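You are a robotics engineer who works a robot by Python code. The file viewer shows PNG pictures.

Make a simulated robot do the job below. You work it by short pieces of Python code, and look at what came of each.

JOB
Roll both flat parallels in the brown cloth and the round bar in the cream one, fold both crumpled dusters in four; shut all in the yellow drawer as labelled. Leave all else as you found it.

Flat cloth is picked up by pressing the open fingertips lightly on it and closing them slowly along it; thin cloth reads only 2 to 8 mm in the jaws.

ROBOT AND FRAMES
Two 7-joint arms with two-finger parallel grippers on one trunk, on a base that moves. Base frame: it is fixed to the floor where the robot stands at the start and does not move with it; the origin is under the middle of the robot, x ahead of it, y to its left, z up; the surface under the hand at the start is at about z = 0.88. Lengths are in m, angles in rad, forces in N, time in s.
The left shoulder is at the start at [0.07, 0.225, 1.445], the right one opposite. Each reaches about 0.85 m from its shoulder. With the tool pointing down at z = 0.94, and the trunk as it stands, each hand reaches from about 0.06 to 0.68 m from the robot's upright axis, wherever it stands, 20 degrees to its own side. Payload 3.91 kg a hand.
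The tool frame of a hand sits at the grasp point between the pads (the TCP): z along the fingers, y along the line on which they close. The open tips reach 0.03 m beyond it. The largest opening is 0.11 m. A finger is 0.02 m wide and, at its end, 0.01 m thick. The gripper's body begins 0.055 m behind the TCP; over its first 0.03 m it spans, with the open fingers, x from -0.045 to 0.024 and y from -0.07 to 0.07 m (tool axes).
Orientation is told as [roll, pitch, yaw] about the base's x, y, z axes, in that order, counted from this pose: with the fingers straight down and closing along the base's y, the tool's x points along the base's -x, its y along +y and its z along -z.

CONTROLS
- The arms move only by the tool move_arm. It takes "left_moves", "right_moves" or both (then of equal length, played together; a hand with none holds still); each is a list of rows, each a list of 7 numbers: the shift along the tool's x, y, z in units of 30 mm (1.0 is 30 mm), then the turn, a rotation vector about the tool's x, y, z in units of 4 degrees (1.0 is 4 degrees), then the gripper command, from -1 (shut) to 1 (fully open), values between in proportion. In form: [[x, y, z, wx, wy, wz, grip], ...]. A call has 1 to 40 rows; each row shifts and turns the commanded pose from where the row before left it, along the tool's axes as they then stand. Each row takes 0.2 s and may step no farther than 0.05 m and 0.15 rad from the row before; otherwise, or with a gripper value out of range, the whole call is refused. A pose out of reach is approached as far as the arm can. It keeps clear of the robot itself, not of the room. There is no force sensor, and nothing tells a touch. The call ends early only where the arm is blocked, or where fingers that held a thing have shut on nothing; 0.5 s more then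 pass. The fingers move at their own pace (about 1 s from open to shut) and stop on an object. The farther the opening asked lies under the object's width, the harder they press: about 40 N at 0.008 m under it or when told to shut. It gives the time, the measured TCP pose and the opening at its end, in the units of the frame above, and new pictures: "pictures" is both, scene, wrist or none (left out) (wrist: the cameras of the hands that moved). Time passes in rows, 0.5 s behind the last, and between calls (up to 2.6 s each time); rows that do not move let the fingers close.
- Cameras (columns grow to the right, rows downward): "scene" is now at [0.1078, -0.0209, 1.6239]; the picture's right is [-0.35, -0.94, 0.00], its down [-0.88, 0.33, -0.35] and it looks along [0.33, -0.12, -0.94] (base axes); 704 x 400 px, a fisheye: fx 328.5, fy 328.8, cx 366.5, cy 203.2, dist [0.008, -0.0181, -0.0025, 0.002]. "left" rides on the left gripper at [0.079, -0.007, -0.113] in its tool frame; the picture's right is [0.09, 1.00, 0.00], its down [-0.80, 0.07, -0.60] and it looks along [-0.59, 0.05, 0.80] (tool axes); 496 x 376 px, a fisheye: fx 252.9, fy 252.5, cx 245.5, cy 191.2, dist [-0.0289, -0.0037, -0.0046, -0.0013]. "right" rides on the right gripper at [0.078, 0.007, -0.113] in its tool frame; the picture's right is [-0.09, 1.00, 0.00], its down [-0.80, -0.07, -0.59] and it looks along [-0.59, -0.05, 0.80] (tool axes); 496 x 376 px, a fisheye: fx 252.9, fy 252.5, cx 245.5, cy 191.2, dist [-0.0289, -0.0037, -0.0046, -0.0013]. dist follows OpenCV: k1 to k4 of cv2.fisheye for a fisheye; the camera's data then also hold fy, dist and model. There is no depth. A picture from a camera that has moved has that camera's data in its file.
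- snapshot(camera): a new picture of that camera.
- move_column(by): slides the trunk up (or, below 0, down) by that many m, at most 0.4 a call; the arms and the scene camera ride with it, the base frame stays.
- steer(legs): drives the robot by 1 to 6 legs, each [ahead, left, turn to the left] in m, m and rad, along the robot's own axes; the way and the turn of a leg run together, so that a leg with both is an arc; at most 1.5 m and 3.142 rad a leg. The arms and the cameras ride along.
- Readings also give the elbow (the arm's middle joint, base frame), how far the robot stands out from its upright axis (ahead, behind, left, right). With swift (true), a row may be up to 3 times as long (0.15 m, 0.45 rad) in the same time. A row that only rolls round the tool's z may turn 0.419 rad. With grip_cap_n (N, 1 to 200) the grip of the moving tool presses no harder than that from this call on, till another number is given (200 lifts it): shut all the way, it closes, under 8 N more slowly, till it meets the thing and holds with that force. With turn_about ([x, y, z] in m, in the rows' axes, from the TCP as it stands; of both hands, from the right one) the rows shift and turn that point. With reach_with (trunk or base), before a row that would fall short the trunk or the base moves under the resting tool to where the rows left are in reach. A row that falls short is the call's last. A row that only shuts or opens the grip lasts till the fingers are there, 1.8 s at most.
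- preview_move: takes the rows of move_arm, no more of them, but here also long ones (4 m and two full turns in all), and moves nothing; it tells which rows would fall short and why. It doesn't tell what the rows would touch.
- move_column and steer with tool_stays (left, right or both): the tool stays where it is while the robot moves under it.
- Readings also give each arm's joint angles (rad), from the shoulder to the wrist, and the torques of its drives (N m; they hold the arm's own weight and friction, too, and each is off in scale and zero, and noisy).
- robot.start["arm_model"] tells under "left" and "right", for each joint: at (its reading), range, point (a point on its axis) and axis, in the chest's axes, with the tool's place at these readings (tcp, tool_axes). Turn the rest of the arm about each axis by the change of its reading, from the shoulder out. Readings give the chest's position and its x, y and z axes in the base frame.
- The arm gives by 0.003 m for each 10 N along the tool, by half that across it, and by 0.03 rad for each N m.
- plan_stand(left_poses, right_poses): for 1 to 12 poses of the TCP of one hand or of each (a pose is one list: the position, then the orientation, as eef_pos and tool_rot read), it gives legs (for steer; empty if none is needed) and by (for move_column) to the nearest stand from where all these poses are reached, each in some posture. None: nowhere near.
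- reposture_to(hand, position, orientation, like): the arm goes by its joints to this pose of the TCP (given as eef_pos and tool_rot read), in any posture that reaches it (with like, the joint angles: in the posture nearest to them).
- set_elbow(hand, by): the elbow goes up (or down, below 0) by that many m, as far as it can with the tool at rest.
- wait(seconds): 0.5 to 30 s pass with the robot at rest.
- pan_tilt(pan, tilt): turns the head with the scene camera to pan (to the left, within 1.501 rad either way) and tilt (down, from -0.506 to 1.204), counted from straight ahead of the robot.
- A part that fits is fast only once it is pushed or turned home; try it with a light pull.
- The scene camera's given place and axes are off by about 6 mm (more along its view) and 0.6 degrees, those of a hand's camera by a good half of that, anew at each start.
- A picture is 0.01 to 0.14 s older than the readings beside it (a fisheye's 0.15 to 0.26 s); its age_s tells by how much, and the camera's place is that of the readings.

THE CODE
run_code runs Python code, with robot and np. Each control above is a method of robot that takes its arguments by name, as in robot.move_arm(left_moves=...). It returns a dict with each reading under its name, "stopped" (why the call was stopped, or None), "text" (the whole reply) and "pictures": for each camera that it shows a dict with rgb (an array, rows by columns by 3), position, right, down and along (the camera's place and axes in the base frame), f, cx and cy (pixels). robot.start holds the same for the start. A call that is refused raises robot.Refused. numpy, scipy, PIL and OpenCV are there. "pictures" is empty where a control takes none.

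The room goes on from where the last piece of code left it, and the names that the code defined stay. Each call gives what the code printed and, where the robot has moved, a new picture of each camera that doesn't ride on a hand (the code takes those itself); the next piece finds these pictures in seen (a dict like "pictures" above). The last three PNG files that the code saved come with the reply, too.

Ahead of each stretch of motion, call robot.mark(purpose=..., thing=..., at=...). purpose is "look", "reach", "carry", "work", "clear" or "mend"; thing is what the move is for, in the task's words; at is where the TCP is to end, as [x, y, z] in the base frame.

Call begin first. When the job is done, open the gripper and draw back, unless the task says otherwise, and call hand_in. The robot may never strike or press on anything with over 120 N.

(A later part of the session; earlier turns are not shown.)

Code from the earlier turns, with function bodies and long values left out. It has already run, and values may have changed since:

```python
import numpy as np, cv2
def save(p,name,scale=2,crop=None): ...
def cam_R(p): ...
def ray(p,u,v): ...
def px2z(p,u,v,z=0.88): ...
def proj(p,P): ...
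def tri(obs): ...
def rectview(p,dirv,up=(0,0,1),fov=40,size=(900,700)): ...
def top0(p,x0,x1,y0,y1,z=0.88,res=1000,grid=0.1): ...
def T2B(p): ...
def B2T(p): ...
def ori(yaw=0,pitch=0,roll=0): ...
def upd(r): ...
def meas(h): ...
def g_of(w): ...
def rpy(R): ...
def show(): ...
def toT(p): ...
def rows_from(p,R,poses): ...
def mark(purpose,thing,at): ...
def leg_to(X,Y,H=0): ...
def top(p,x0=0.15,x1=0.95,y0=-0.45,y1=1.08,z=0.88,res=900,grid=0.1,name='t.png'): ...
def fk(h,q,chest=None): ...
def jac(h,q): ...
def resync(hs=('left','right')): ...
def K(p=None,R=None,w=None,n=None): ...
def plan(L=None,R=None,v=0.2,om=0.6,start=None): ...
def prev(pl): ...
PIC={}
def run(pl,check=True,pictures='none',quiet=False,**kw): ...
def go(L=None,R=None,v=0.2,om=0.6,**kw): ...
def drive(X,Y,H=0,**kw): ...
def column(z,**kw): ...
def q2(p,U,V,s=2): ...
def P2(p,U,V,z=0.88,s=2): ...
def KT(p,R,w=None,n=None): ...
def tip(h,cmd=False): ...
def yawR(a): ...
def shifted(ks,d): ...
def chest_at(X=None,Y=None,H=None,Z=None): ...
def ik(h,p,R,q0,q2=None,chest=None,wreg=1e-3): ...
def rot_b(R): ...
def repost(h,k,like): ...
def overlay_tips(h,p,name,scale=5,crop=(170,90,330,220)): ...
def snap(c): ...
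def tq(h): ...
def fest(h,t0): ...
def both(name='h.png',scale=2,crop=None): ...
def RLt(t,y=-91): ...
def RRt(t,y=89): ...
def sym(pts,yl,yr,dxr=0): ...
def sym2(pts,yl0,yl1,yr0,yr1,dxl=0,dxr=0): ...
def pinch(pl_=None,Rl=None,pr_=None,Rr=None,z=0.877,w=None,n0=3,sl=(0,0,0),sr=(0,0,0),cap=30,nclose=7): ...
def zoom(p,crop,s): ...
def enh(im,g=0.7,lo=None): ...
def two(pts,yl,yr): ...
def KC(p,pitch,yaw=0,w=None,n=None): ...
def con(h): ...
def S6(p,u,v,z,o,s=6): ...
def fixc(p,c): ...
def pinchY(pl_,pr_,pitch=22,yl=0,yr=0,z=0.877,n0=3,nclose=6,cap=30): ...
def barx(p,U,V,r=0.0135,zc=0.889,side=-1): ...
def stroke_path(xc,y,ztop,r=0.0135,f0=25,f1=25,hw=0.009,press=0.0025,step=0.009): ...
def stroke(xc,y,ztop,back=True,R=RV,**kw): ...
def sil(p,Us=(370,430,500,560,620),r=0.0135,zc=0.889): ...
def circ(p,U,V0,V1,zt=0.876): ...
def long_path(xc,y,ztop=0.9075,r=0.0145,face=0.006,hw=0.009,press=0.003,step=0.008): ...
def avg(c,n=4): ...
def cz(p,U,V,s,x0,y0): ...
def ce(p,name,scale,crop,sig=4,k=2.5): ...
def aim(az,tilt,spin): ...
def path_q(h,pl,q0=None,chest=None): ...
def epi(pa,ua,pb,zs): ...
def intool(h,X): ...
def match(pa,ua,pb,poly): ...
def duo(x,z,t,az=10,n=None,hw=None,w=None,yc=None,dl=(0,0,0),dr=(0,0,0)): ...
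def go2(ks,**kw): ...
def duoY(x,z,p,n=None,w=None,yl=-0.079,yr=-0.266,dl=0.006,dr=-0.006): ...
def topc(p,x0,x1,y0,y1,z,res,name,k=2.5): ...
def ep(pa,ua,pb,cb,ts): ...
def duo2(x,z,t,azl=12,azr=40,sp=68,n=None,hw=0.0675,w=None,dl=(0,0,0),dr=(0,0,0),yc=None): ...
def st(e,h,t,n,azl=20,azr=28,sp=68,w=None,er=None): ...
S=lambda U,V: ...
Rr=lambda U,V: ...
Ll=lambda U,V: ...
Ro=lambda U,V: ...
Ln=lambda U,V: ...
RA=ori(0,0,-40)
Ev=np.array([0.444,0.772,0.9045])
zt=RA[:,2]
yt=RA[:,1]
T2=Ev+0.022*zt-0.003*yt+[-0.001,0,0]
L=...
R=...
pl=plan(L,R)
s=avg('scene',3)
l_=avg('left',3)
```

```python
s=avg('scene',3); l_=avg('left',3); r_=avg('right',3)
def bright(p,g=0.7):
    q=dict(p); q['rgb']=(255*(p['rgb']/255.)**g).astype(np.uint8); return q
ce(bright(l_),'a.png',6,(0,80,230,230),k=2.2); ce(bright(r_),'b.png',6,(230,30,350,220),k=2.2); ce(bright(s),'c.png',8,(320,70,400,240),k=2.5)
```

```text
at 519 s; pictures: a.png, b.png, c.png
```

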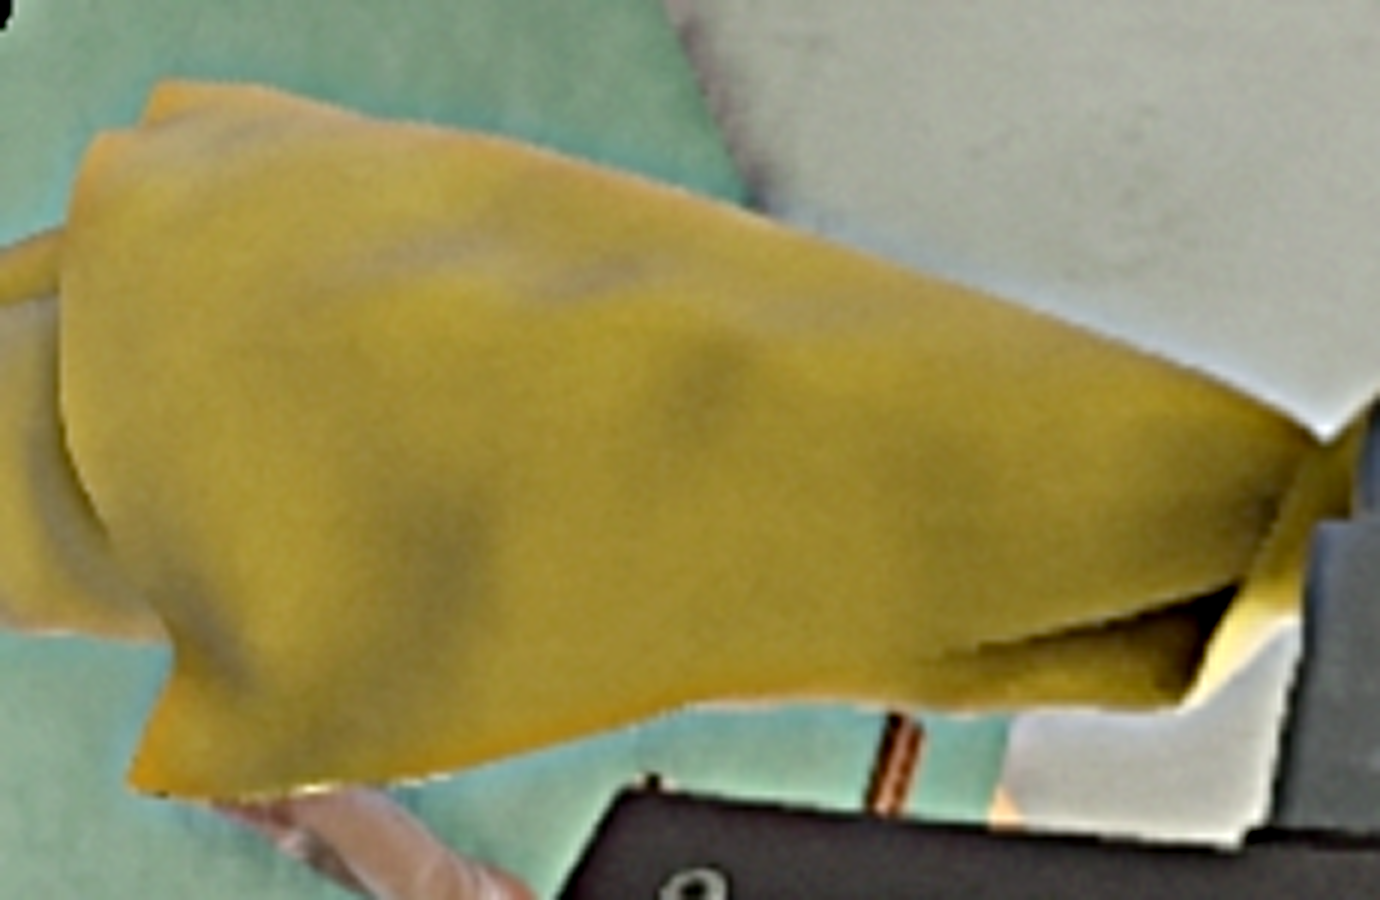

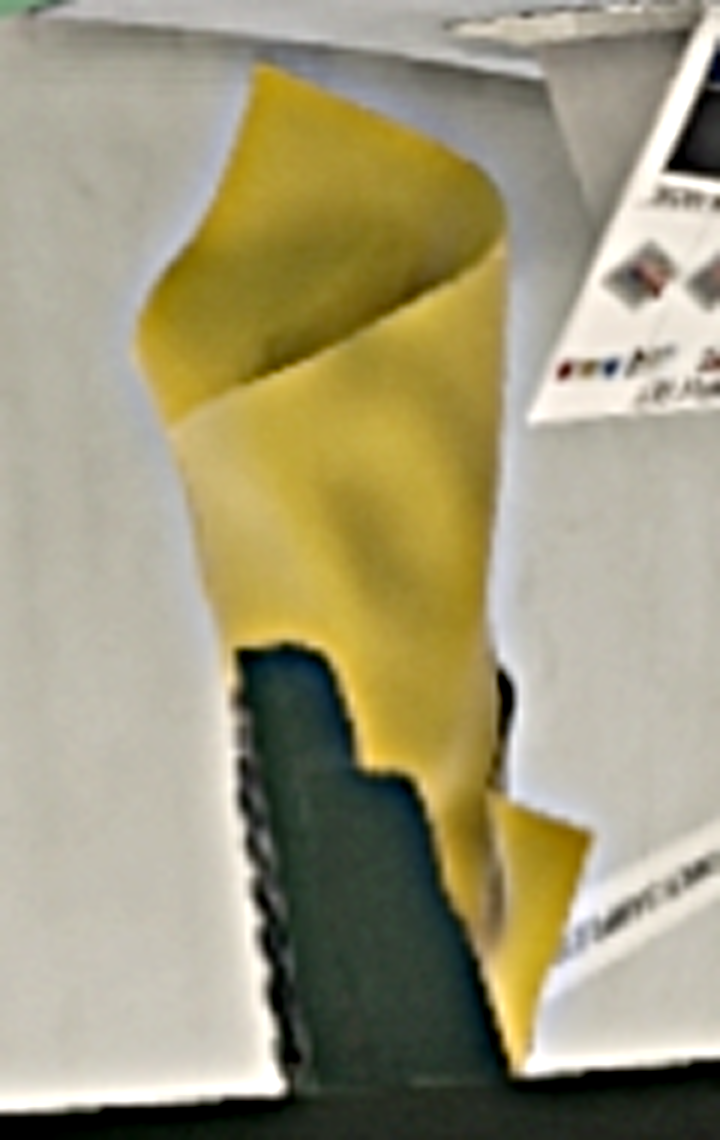

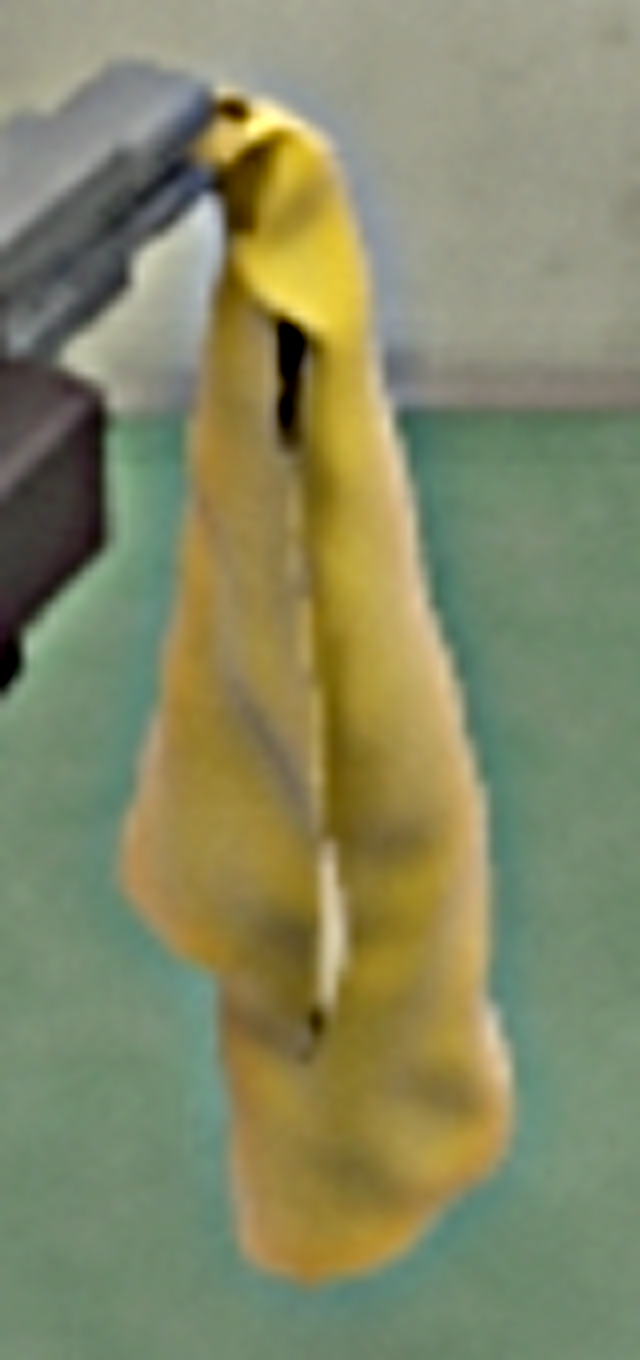

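```python
La=lambda U,V: cz(l_,U,V,6,0,80); Rb=lambda U,V: cz(r_,U,V,6,230,30); Sc=lambda U,V: cz(s,U,V,8,320,70)
print(tri([La(128,780),Rb(595,835)])); print(tri([La(128,780),Rb(595,835),Sc(305,1060)]))
D,_=tri([La(128,780),Rb(595,835)])
print('tipL',tip('left'),np.linalg.norm(D-tip('left')))
def epi(oa,pb,sc,x0,y0,zs):
    for z in zs:
        X=px2z(*oa,z); print('   ',np.round(X,3),np.round((proj(pb,X[None])[0]-[x0,y0]+.5)*sc))
for nm,uv in dict(b1=(175,650),b2=(110,540),b3=(62,400),e1=(300,793),e2=(450,775),e3=(700,708)).items():
    print(nm); epi(La(*uv),r_,6,230,30,(1.04,1.06,1.08,1.10,1.13,1.16,1.2))
print('low corner',[np.round(px2z(*Rb(258,62),z),3) for z in (0.93,0.94,0.95)])
```

```text
(array([0.39422178, 0.85378518, 1.15735586]), [array([-2.6,  0.6]), array([-1.9,  1.3])])
(array([0.39258303, 0.854111  , 1.15597415]), [array([-4.1,  1.8]), array([-0.7,  0.6]), array([ 1.1, -1.9])])
tipL [0.4560849  0.87366042 1.3599695 ] 0.21277771782824104
b1
    [0.449 0.76  1.04 ] [ 70. 345.]
    [0.444 0.776 1.06 ] [156. 437.]
    [0.439 0.791 1.08 ] [236. 526.]
    [0.434 0.806 1.1  ] [311. 610.]
    [0.426 0.829 1.13 ] [411. 727.]
    [0.418 0.852 1.16 ] [497. 832.]
    [0.408 0.883 1.2  ] [594. 954.]
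b2
    [0.46  0.797 1.04 ] [173. 333.]
    [0.454 0.81  1.06 ] [243. 419.]
    [0.448 0.823 1.08 ] [309. 502.]
    [0.442 0.836 1.1  ] [371. 583.]
    [0.434 0.856 1.13 ] [455. 696.]
    [0.425 0.875 1.16 ] [529. 801.]
    [0.414 0.902 1.2  ] [614. 926.]
b3
    [0.476 0.832 1.04 ] [234. 326.]
    [0.47  0.843 1.06 ] [293. 405.]
    [0.463 0.854 1.08 ] [349. 482.]
    [0.456 0.865 1.1  ] [402. 558.]
    [0.446 0.881 1.13 ] [477. 668.]
    [0.436 0.897 1.16 ] [544. 771.]
    [0.422 0.919 1.2  ] [622. 898.]
e1
    [0.438 0.693 1.04 ] [-213.  386.]
    [0.433 0.713 1.06 ] [-84. 486.]
    [0.429 0.732 1.08 ] [ 36. 581.]
    [0.424 0.752 1.1  ] [145. 670.]
    [0.418 0.781 1.13 ] [288. 789.]
    [0.411 0.81  1.16 ] [408. 892.]
    [0.403 0.849 1.2  ] [ 537. 1006.]
e2
    [0.471 0.627 1.04 ] [-655.  471.]
    [0.465 0.65  1.06 ] [-495.  554.]
    [0.458 0.674 1.08 ] [-337.  638.]
    [0.452 0.697 1.1  ] [-185.  719.]
    [0.442 0.733 1.13 ] [ 22. 830.]
    [0.432 0.768 1.16 ] [201. 928.]
    [0.42  0.815 1.2  ] [ 395. 1035.]
e3
    [0.561 0.483 1.04 ] [-1307.   681.]
    [0.549 0.515 1.06 ] [-1175.   727.]
    [0.537 0.548 1.08 ] [-1023.   778.]
    [0.525 0.58  1.1  ] [-856.  832.]
    [0.507 0.629 1.13 ] [-585.  915.]
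    [0.489 0.678 1.16 ] [-311.  995.]
    [0.465 0.742 1.2  ] [  27. 1088.]
low corner [array([0.67 , 1.051, 0.93 ]), array([0.625, 1.004, 0.94 ]), array([0.581, 0.958, 0.95 ])]
at 519 s; pictures: none, as the robot has not moved
```

```python
for az,t,dx,dy in [(5,78,0,0),(15,78,0,0),(5,70,0,0),(5,78,0.05,-0.04),(15,78,0.05,-0.04),(25,78,0,0)]:
    Rg=aim(az,t,0); Tg=np.array([0.417+dx,0.853+dy,1.168])
    pl=plan(None,[KT(Tg-0.06*Rg[:,2],Rg,0.03),KT(Tg,Rg)]); print(az,t,dx,dy,len(pl['right']),prev(pl)[:200])
am=robot.start['arm_model']['left']; print([j['range'] for j in am['joints']] if 'joints' in am else am.keys())
```

```text
5 78 0 0 10 right hand would fall short: row 7 (row 7: the arm would meet the robot's body; short by 0.012 m and 0.035 rad; another posture of the arm reaches the last pose; with reach_with the robot looks for a 
15 78 0 0 9 every row is in reach
5 70 0 0 11 right hand would fall short: row 5, 6, 8 (row 5: the arm would meet the robot's body; short by 0.025 m and 0.07 rad; another posture of the arm reaches the last pose; with reach_with the robot looks f
5 78 0.05 -0.04 9 every row is in reach
15 78 0.05 -0.04 8 every row is in reach
25 78 0 0 8 every row is in reach
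dict_keys(['at', 'range', 'point', 'axis', 'slides', 'tcp', 'tool_axes'])
at 519 s; pictures: scene
```

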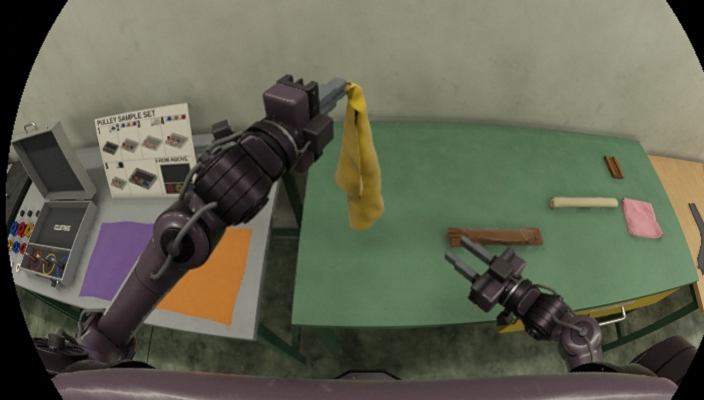

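```python
print(am['range'])
Rg=aim(15,78,0); Tp=np.array([0.400,0.792,1.162])
mark('reach','yellow duster: second corner',(0.44,0.80,1.16))
go([KT((0.49,0.845,1.35),aim(-21,85,-90),n=6),KT((0.50,0.835,1.345),aim(-18,85,-90),n=5)],[KT((0.365,0.745,1.14),aim(25,78,0),0.03,n=6),KT(Tp,Rg,n=5)])
show()
s=avg('scene',2); l_=avg('left',2); r_=avg('right',2); both('h.png')
ce(bright(l_),'a.png',6,(0,80,230,260),k=2.2); ce(bright(r_),'b.png',5,(150,20,350,220),k=2.2)
```

```text
[[-1.15192, 2.96706], [-0.40143, 2.56563], [-2.56563, 2.56563], [0.03491, 2.51327], [-1.46608, 1.46608], [-2.00713, 2.00713], [-3.00197, 3.00197]]
left err mm [ 1.6  3.1 -0.1] rot 0.3 w 0.0021 tq [11.8, -2.37, 4.21, 6.16, 0.29, 1.03, 0.01]
right err mm [ 2.   1.3 -0. ] rot 0.2 w 0.0317 tq [0.7, -2.44, -3.02, 11.51, -0.5, 0.87, -0.11]
left [0.4732 0.8474 1.3475] rpy [  85.1   -0.3 -107.9] w 0.0021 q [0.449, 0.407, -0.93, 2.194, 0.62, -0.88, -1.377] elb [0.14 1.17 1.2 ]
right [0.3737 0.7857 1.1682] rpy [  0.8 -77.9  14.2] w 0.0317 q [-0.644, -0.091, -0.393, 2.258, 0.075, -0.3, -0.312] elb [-0.16  0.65  1.19]
t 522.5 robot [-0.064  0.844] -0.002 chest z 1.4432 stopped None
at 522 s; pictures: scene, h.png, a.png, b.png
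```

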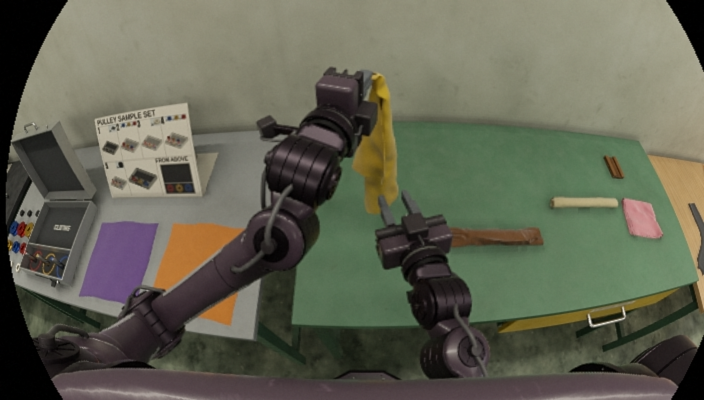

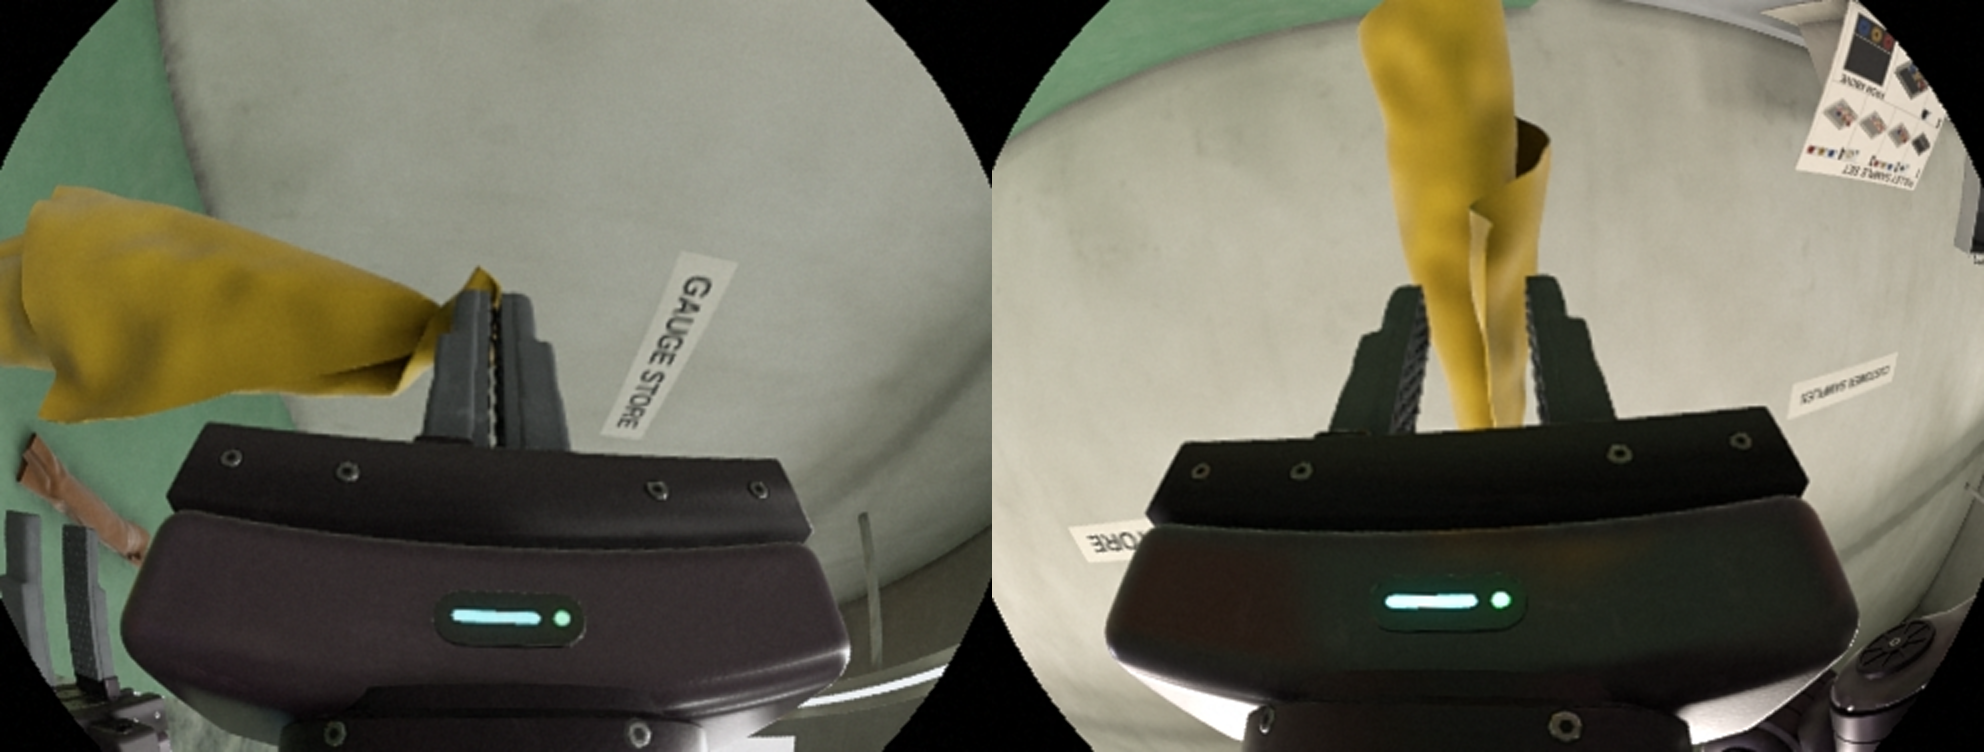

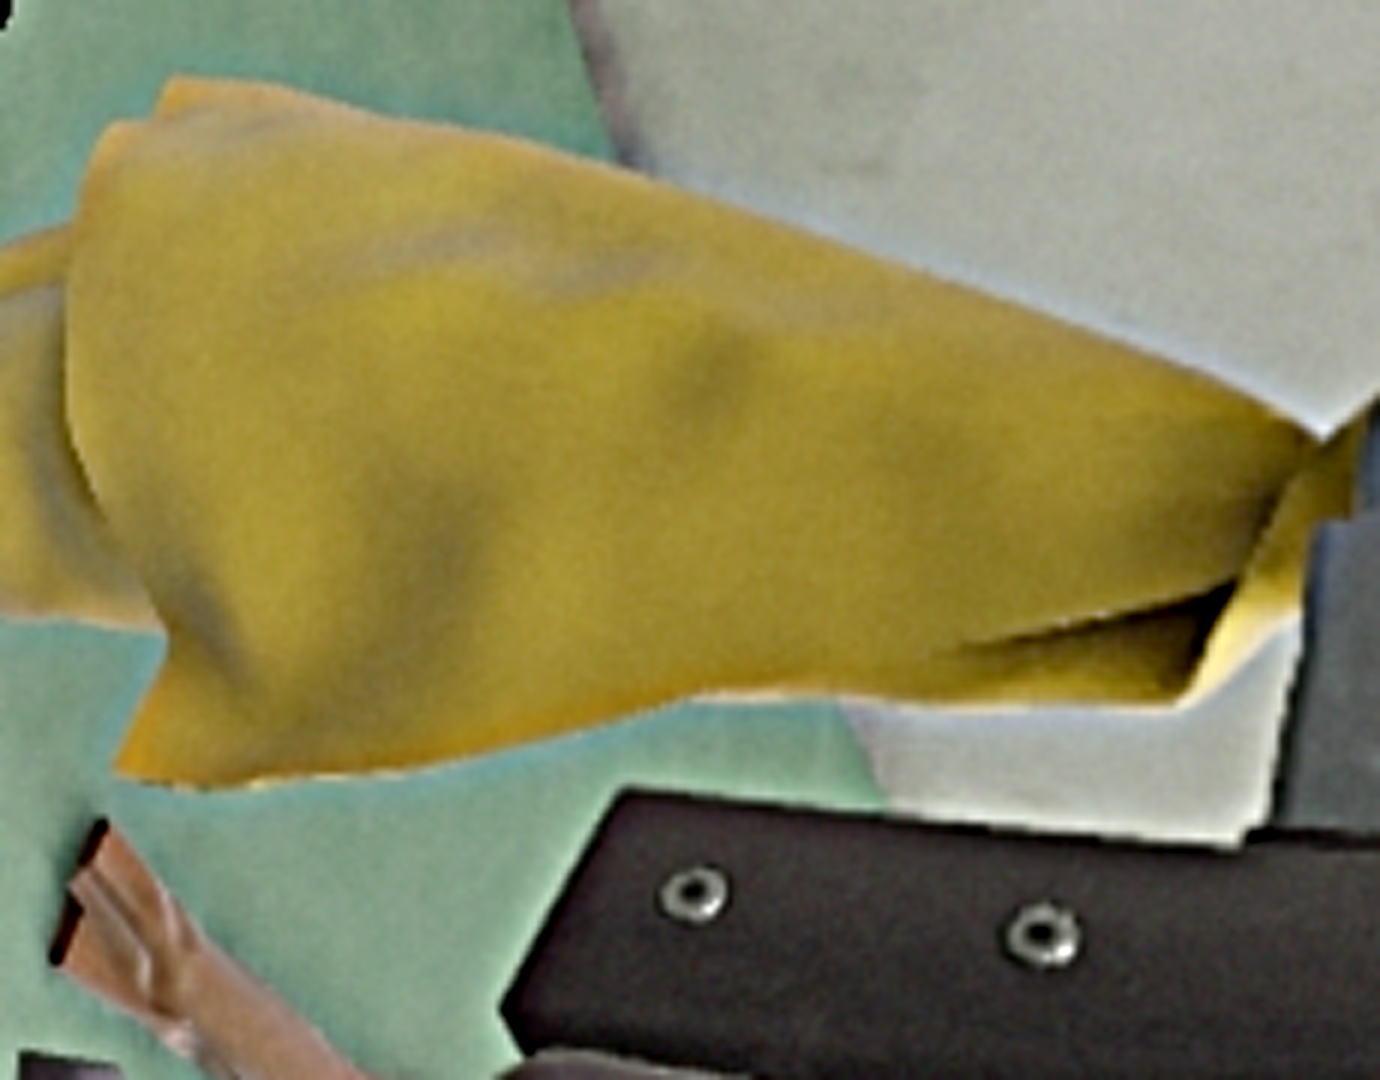

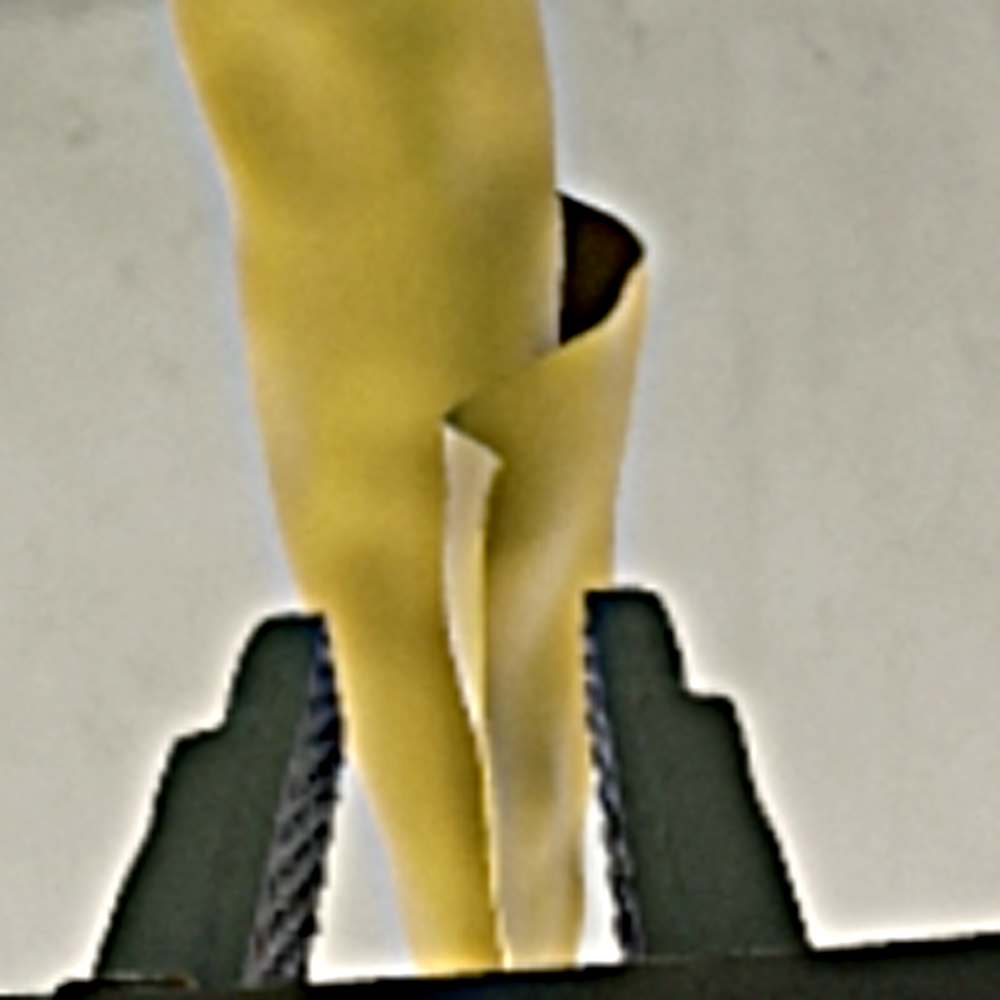

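```python
l_=snap('left'); r_=snap('right')
ce(bright(l_),'a.png',12,(0,150,90,230),k=2.2); ce(bright(r_),'b.png',10,(200,50,300,170),k=2.2)
La=lambda U,V: cz(l_,U,V,6,0,80); Rb=lambda U,V: cz(r_,U,V,5,150,20)
for nm,o in dict(D=[La(115,770),Rb(500,462)],cr=[La(165,645),Rb(445,420)],b2=[La(100,520),Rb(560,350)],b3=[La(65,300),Rb(640,260)]).items():
    X,e=tri(o); print(nm,np.round(X,4),e,intool('right',X))
```

```text
D [0.4457 0.8106 1.1413] [array([-2. , -1.1]), array([-2.3,  2. ])] [0.0104 0.0054 0.05  ]
cr [0.4702 0.8083 1.1353] [array([-1.4, -0.8]), array([-1.5,  1.3])] [ 0.0115 -0.0031  0.0738]
b2 [0.4773 0.8312 1.1257] [array([-2.8, -1.3]), array([-3.1,  2.3])] [0.0182 0.0172 0.0883]
b3 [0.5013 0.8574 1.1085] [array([-3. , -1.3]), array([-3.4,  2.2])] [0.0288 0.0362 0.1212]
at 522 s; pictures: a.png, b.png
```

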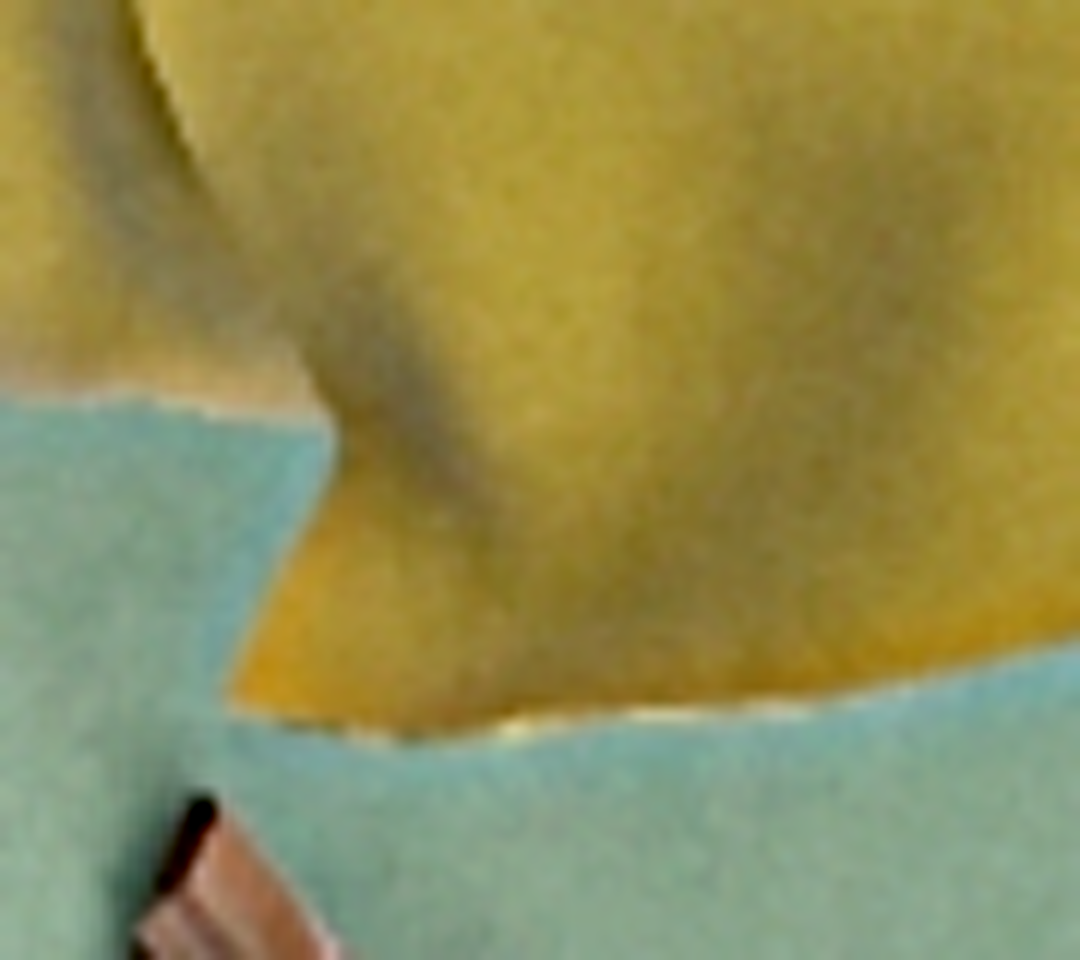

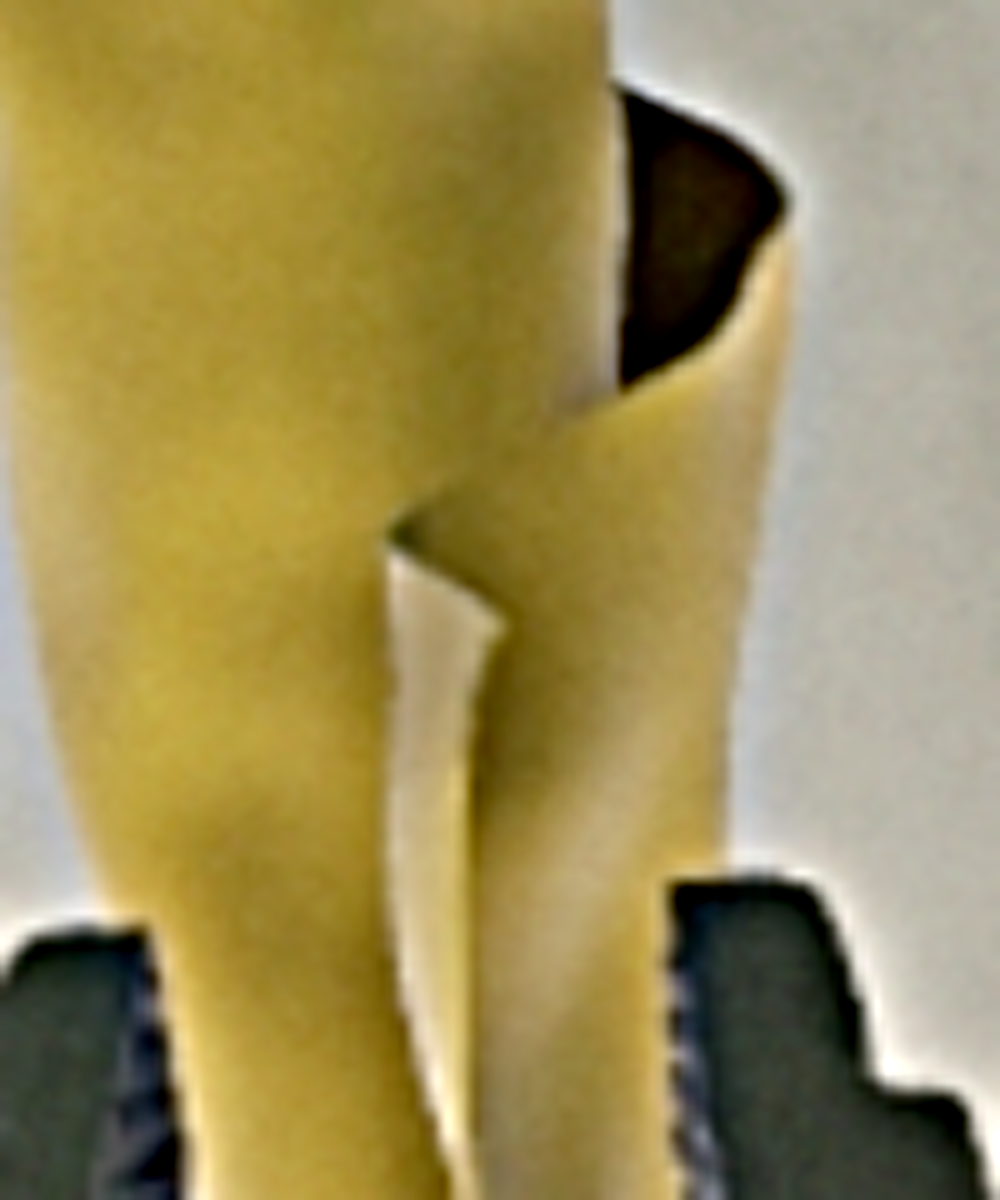

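```python
p,Rm=meas('right'); t0=tip('right')
Tg=t0+Rm@np.array([0.0,0.0005,0.0715]); Rg=aim(8,78,0)
mark('reach','yellow duster: second corner',Tg-0.03*Rg[:,2])
resync(['right'])
go(None,[KT(Tg-0.028*Rg[:,2],Rg,0.028,4),KT(Tg,Rg,n=4),K(w=0.0,n=4),K(n=1)],grip_cap_n=30)
l_=snap('left'); r_=snap('right'); both('h.png'); ce(bright(r_),'b.png',6,(170,60,330,220),k=2)
```

```text
right err mm [0.1 0.5 0.3] rot 0.18 w 0.0018 tq [4.02, -5.51, -2.48, 11.04, -0.43, 0.87, -0.11]
at 532 s; pictures: scene, h.png, b.png
```

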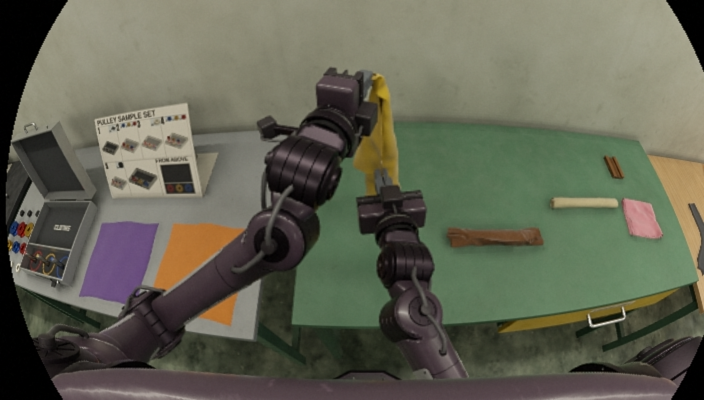

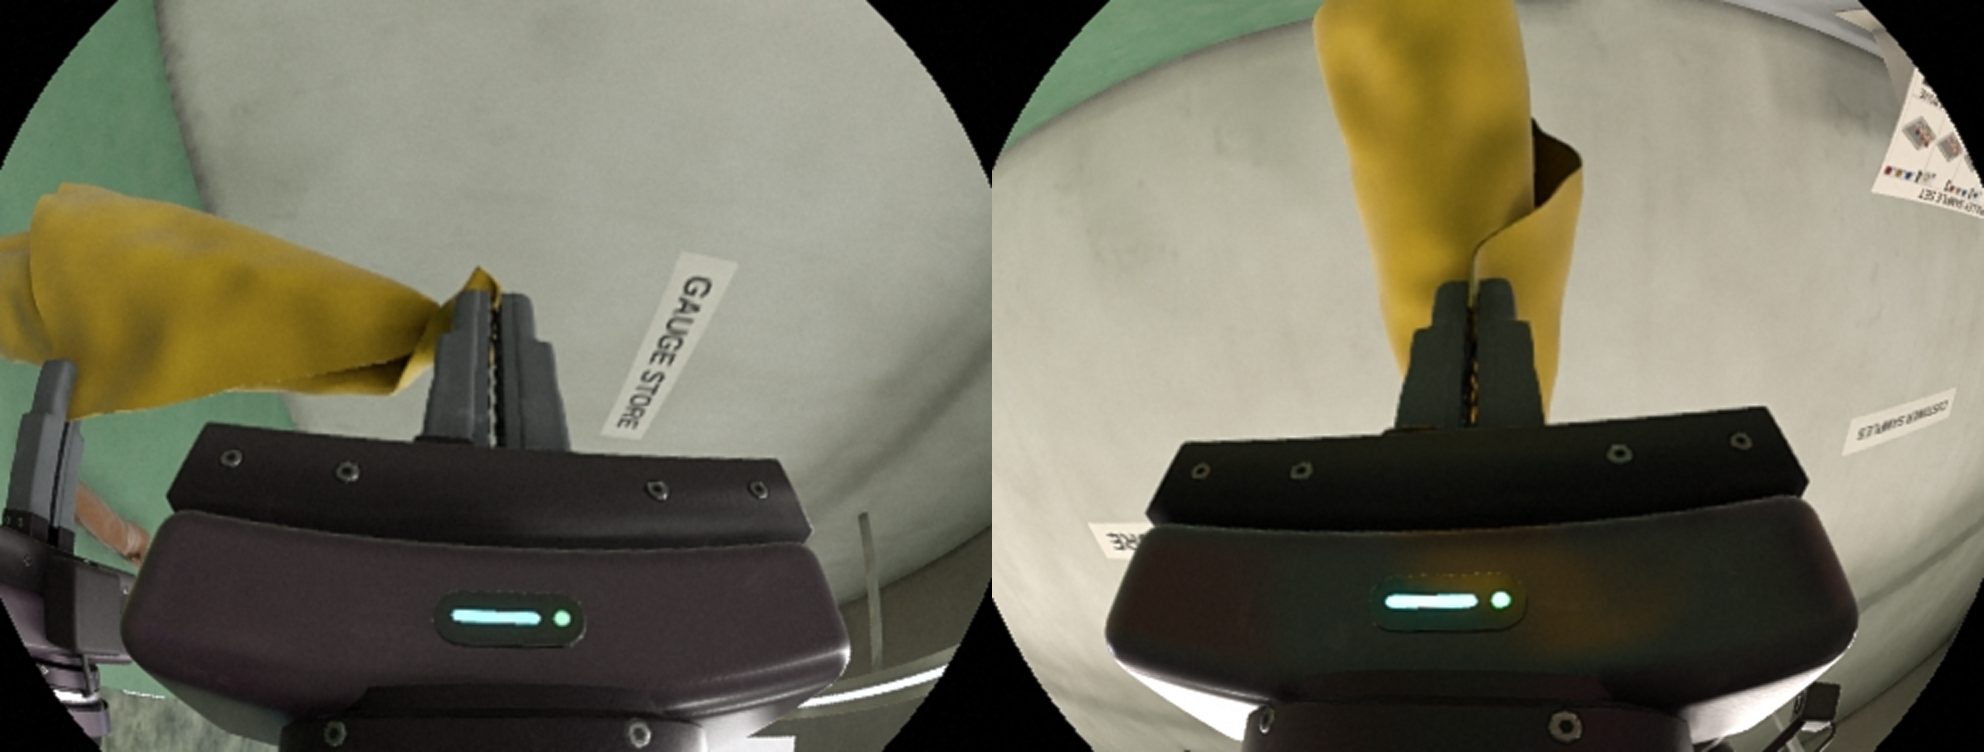

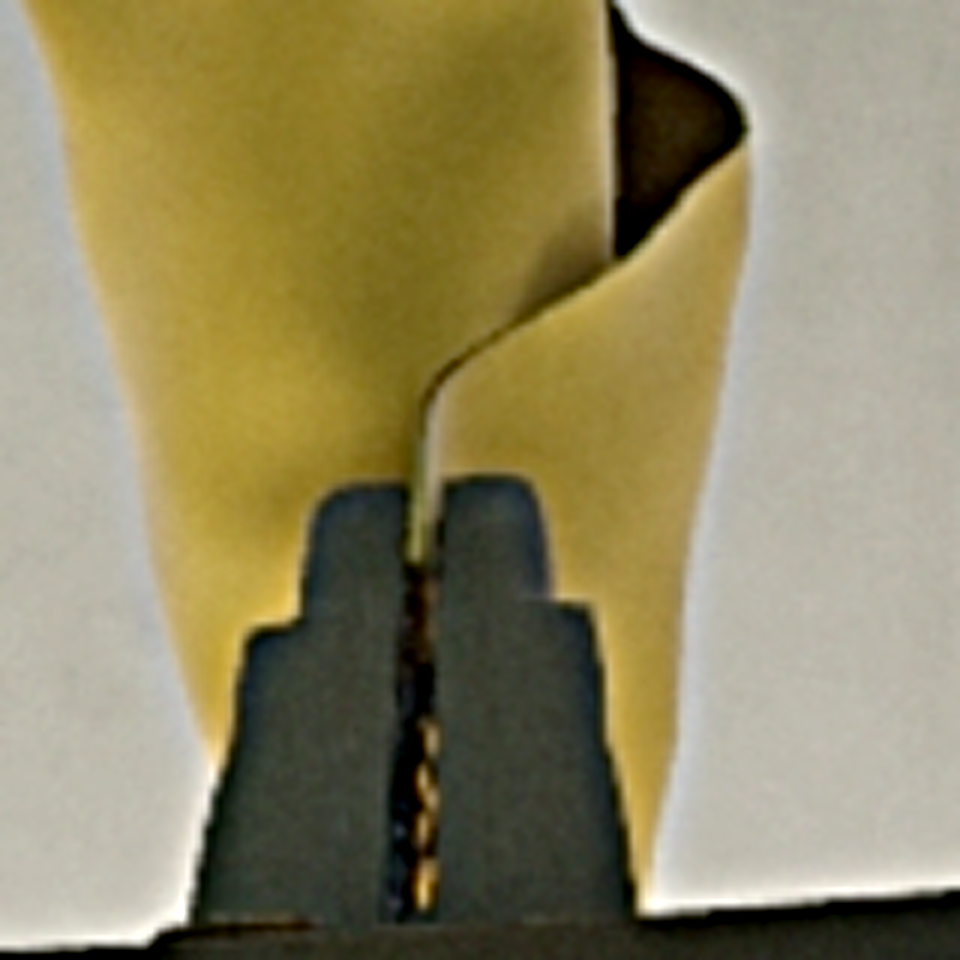

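```python
mark('work','yellow duster: spread it between both hands',(0.45,0.82,1.25))
L=[KT((0.495,0.87,1.31),aim(-35,65,-50),n=5),KT((0.485,0.895,1.275),aim(-55,52,15),n=7),KT((0.475,0.915,1.24),aim(-68,50,85),n=7)]
R=[KT((0.465,0.775,1.17),aim(10,76,28),n=5),KT((0.467,0.745,1.205),aim(12,73,60),n=7),KT((0.47,0.722,1.238),aim(12,70,88),n=7)]
pl=plan(L,R); print(len(pl['left']),prev(pl)); print(np.round([np.linalg.norm((a[0]+.03*a[1][:,2])-(b[0]+.03*b[1][:,2])) for a,b in zip(pl['left'],pl['right'])],3))
```

```text
22 every row is in reach
[0.194 0.188 0.183 0.179 0.175 0.172 0.17  0.168 0.167 0.166 0.165 0.165
 0.165 0.167 0.169 0.171 0.174 0.178 0.181 0.185 0.189 0.193]
at 532 s; pictures: scene
```

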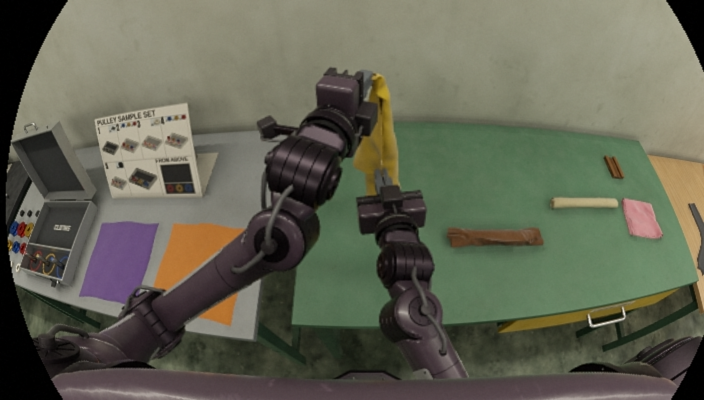

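```python
run(pl); show()
s=snap('scene'); both('h.png'); ce(bright(s),'c.png',5,(270,90,480,290),k=1.8)
```

```text
left err mm [1.1 2.8 0. ] rot 0.34 w 0.0018 tq [14.47, 1.99, 7.84, 1.86, 1.42, 0.44, 0.1]
right err mm [0.5 0.4 0.6] rot 0.21 w 0.0018 tq [5.82, 3.2, 3.82, 10.12, 0.5, 0.76, -0.22]
left [0.4675 0.9391 1.2593] rpy [-50.   -3.6  18.6] w 0.0018 q [0.977, 0.923, -0.826, 1.859, -1.098, 0.086, 2.637] elb [0.17 1.3  1.35]
right [0.4429 0.7166 1.2489] rpy [-69.9  -1.9 101.1] w 0.0018 q [-0.08, 0.522, -0.44, 2.354, 0.216, -0.908, -1.19] elb [0.   0.47 1.18]
t 539.0 robot [-0.064  0.844] -0.002 chest z 1.4432 stopped None
at 540 s; pictures: scene, h.png, c.png
```

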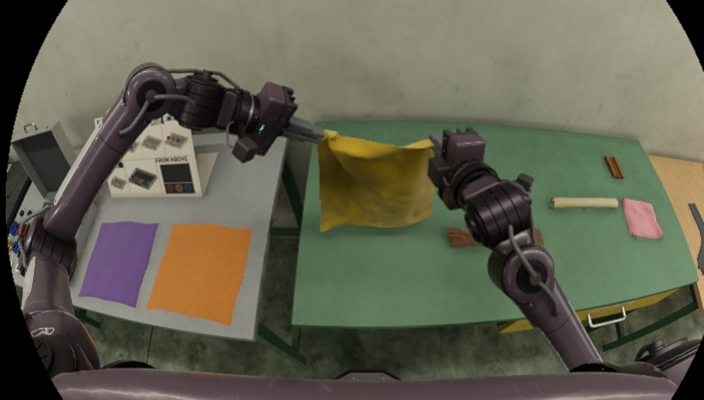

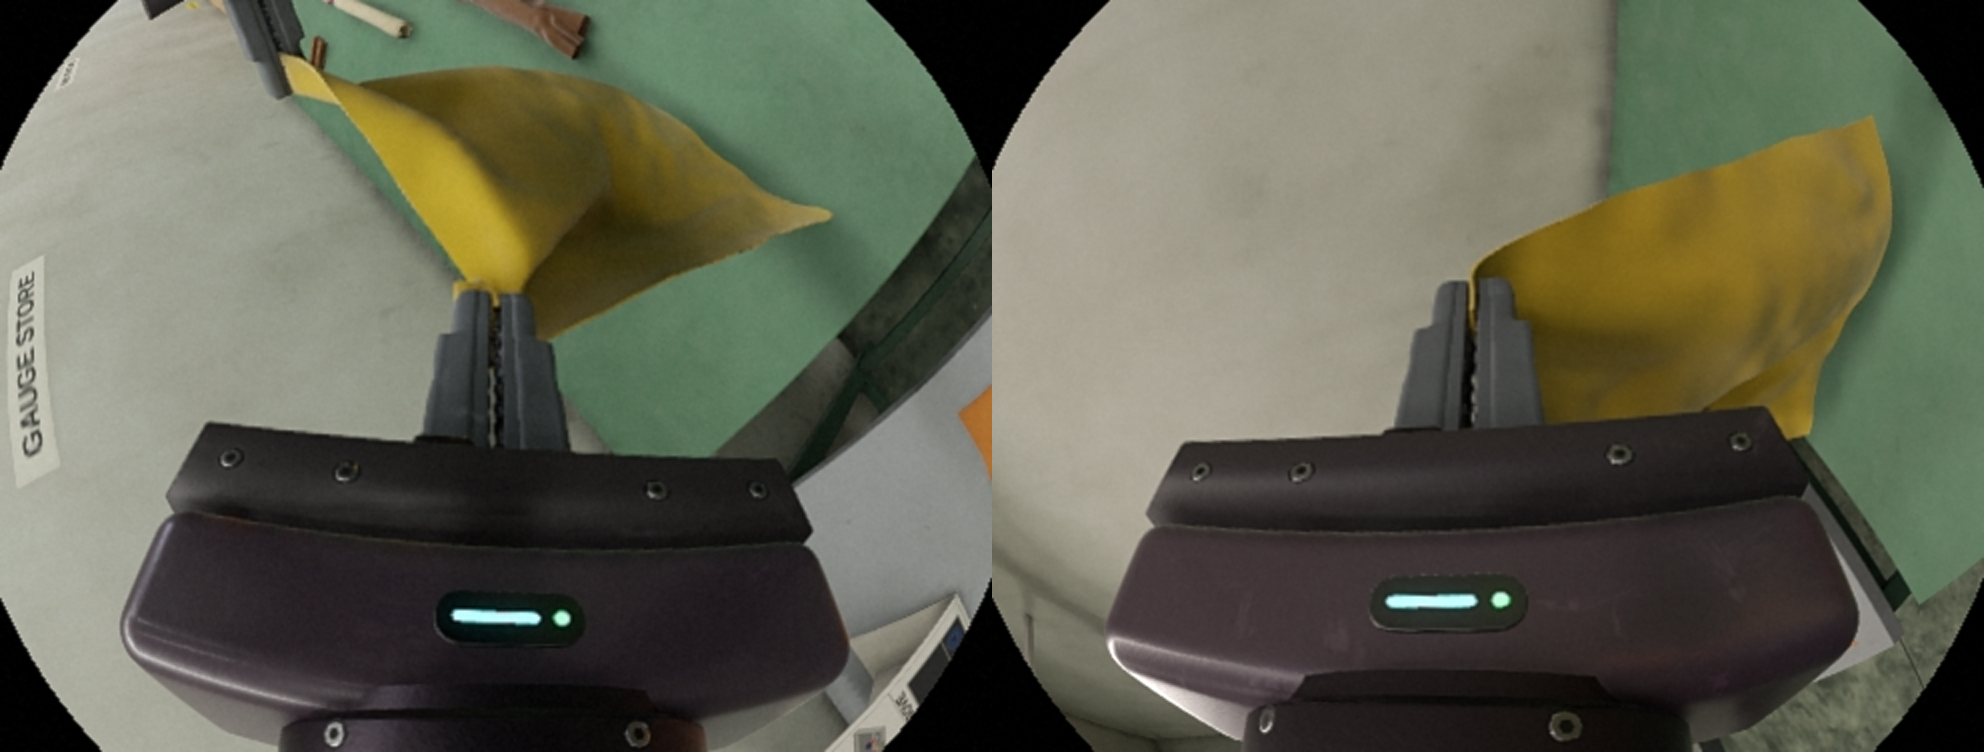

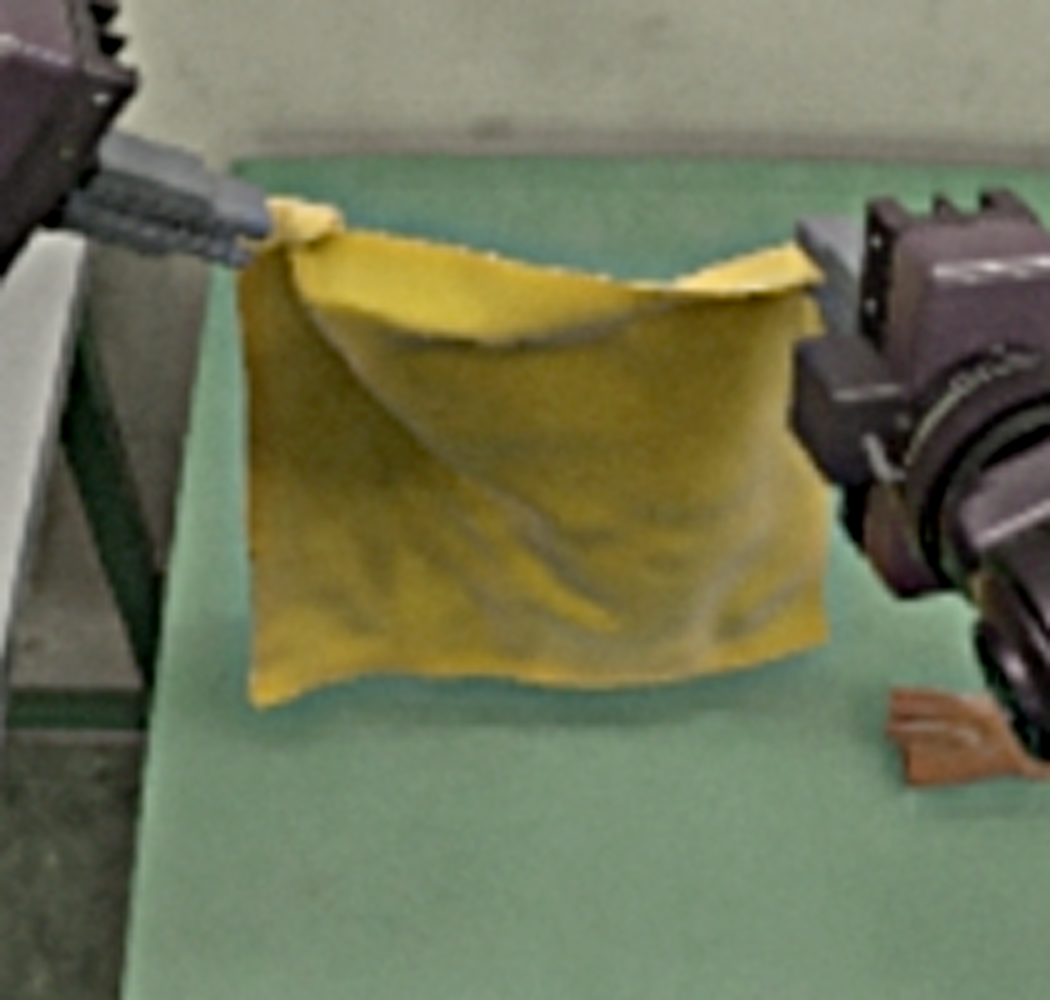

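```python
l_=PIC['left']; r_=PIC['right']
Sc=lambda U,V: cz(s,U,V,5,270,90)
BL,e=tri([q2(l_,830,214),q2(r_,1808-992,433),Sc(255,708)]); print(BL,e)
BL,e=tri([q2(l_,830,214),q2(r_,1808-992,433)]); print(BL,e)
BR,e=tri([q2(r_,1870-992,118),Sc(828,640)]); print(BR,e, np.linalg.norm(BL-BR))
print(tip('left'),tip('right'))
for uv in [(203,197),(108,197),(217,153),(252,338),(288,130),(252,230)]: print(uv,np.round(px2z(s,*uv,0.88),3))
ce(bright(l_),'a.png',6,(120,10,320,190),k=1.8); ce(bright(s),'b.png',16,(305,115,365,165),k=1.8)
```

```text
[0.45251056 0.94859276 0.9381405 ] [array([2.5, 1.2]), array([-0.1,  0.5]), array([ 1.9, -0.7])]
[0.4526957  0.94485682 0.94090517] [array([ 0.2, -0.2]), array([-0.1, -0.2])]
[0.49745361 0.67159945 0.94580475] [array([7.7, 1.6]), array([-1.3, -4.5])] 0.27694198803068193
[0.47592645 0.91767562 1.24006232] [0.47045753 0.72234305 1.23859624]
(203, 197) [0.595 1.342 0.88 ]
(108, 197) [0.599 1.772 0.88 ]
(217, 153) [0.775 1.346 0.88 ]
(252, 338) [0.19  1.111 0.88 ]
(288, 130) [0.87  1.107 0.88 ]
(252, 230) [0.483 1.155 0.88 ]
at 540 s; pictures: a.png, b.png
```

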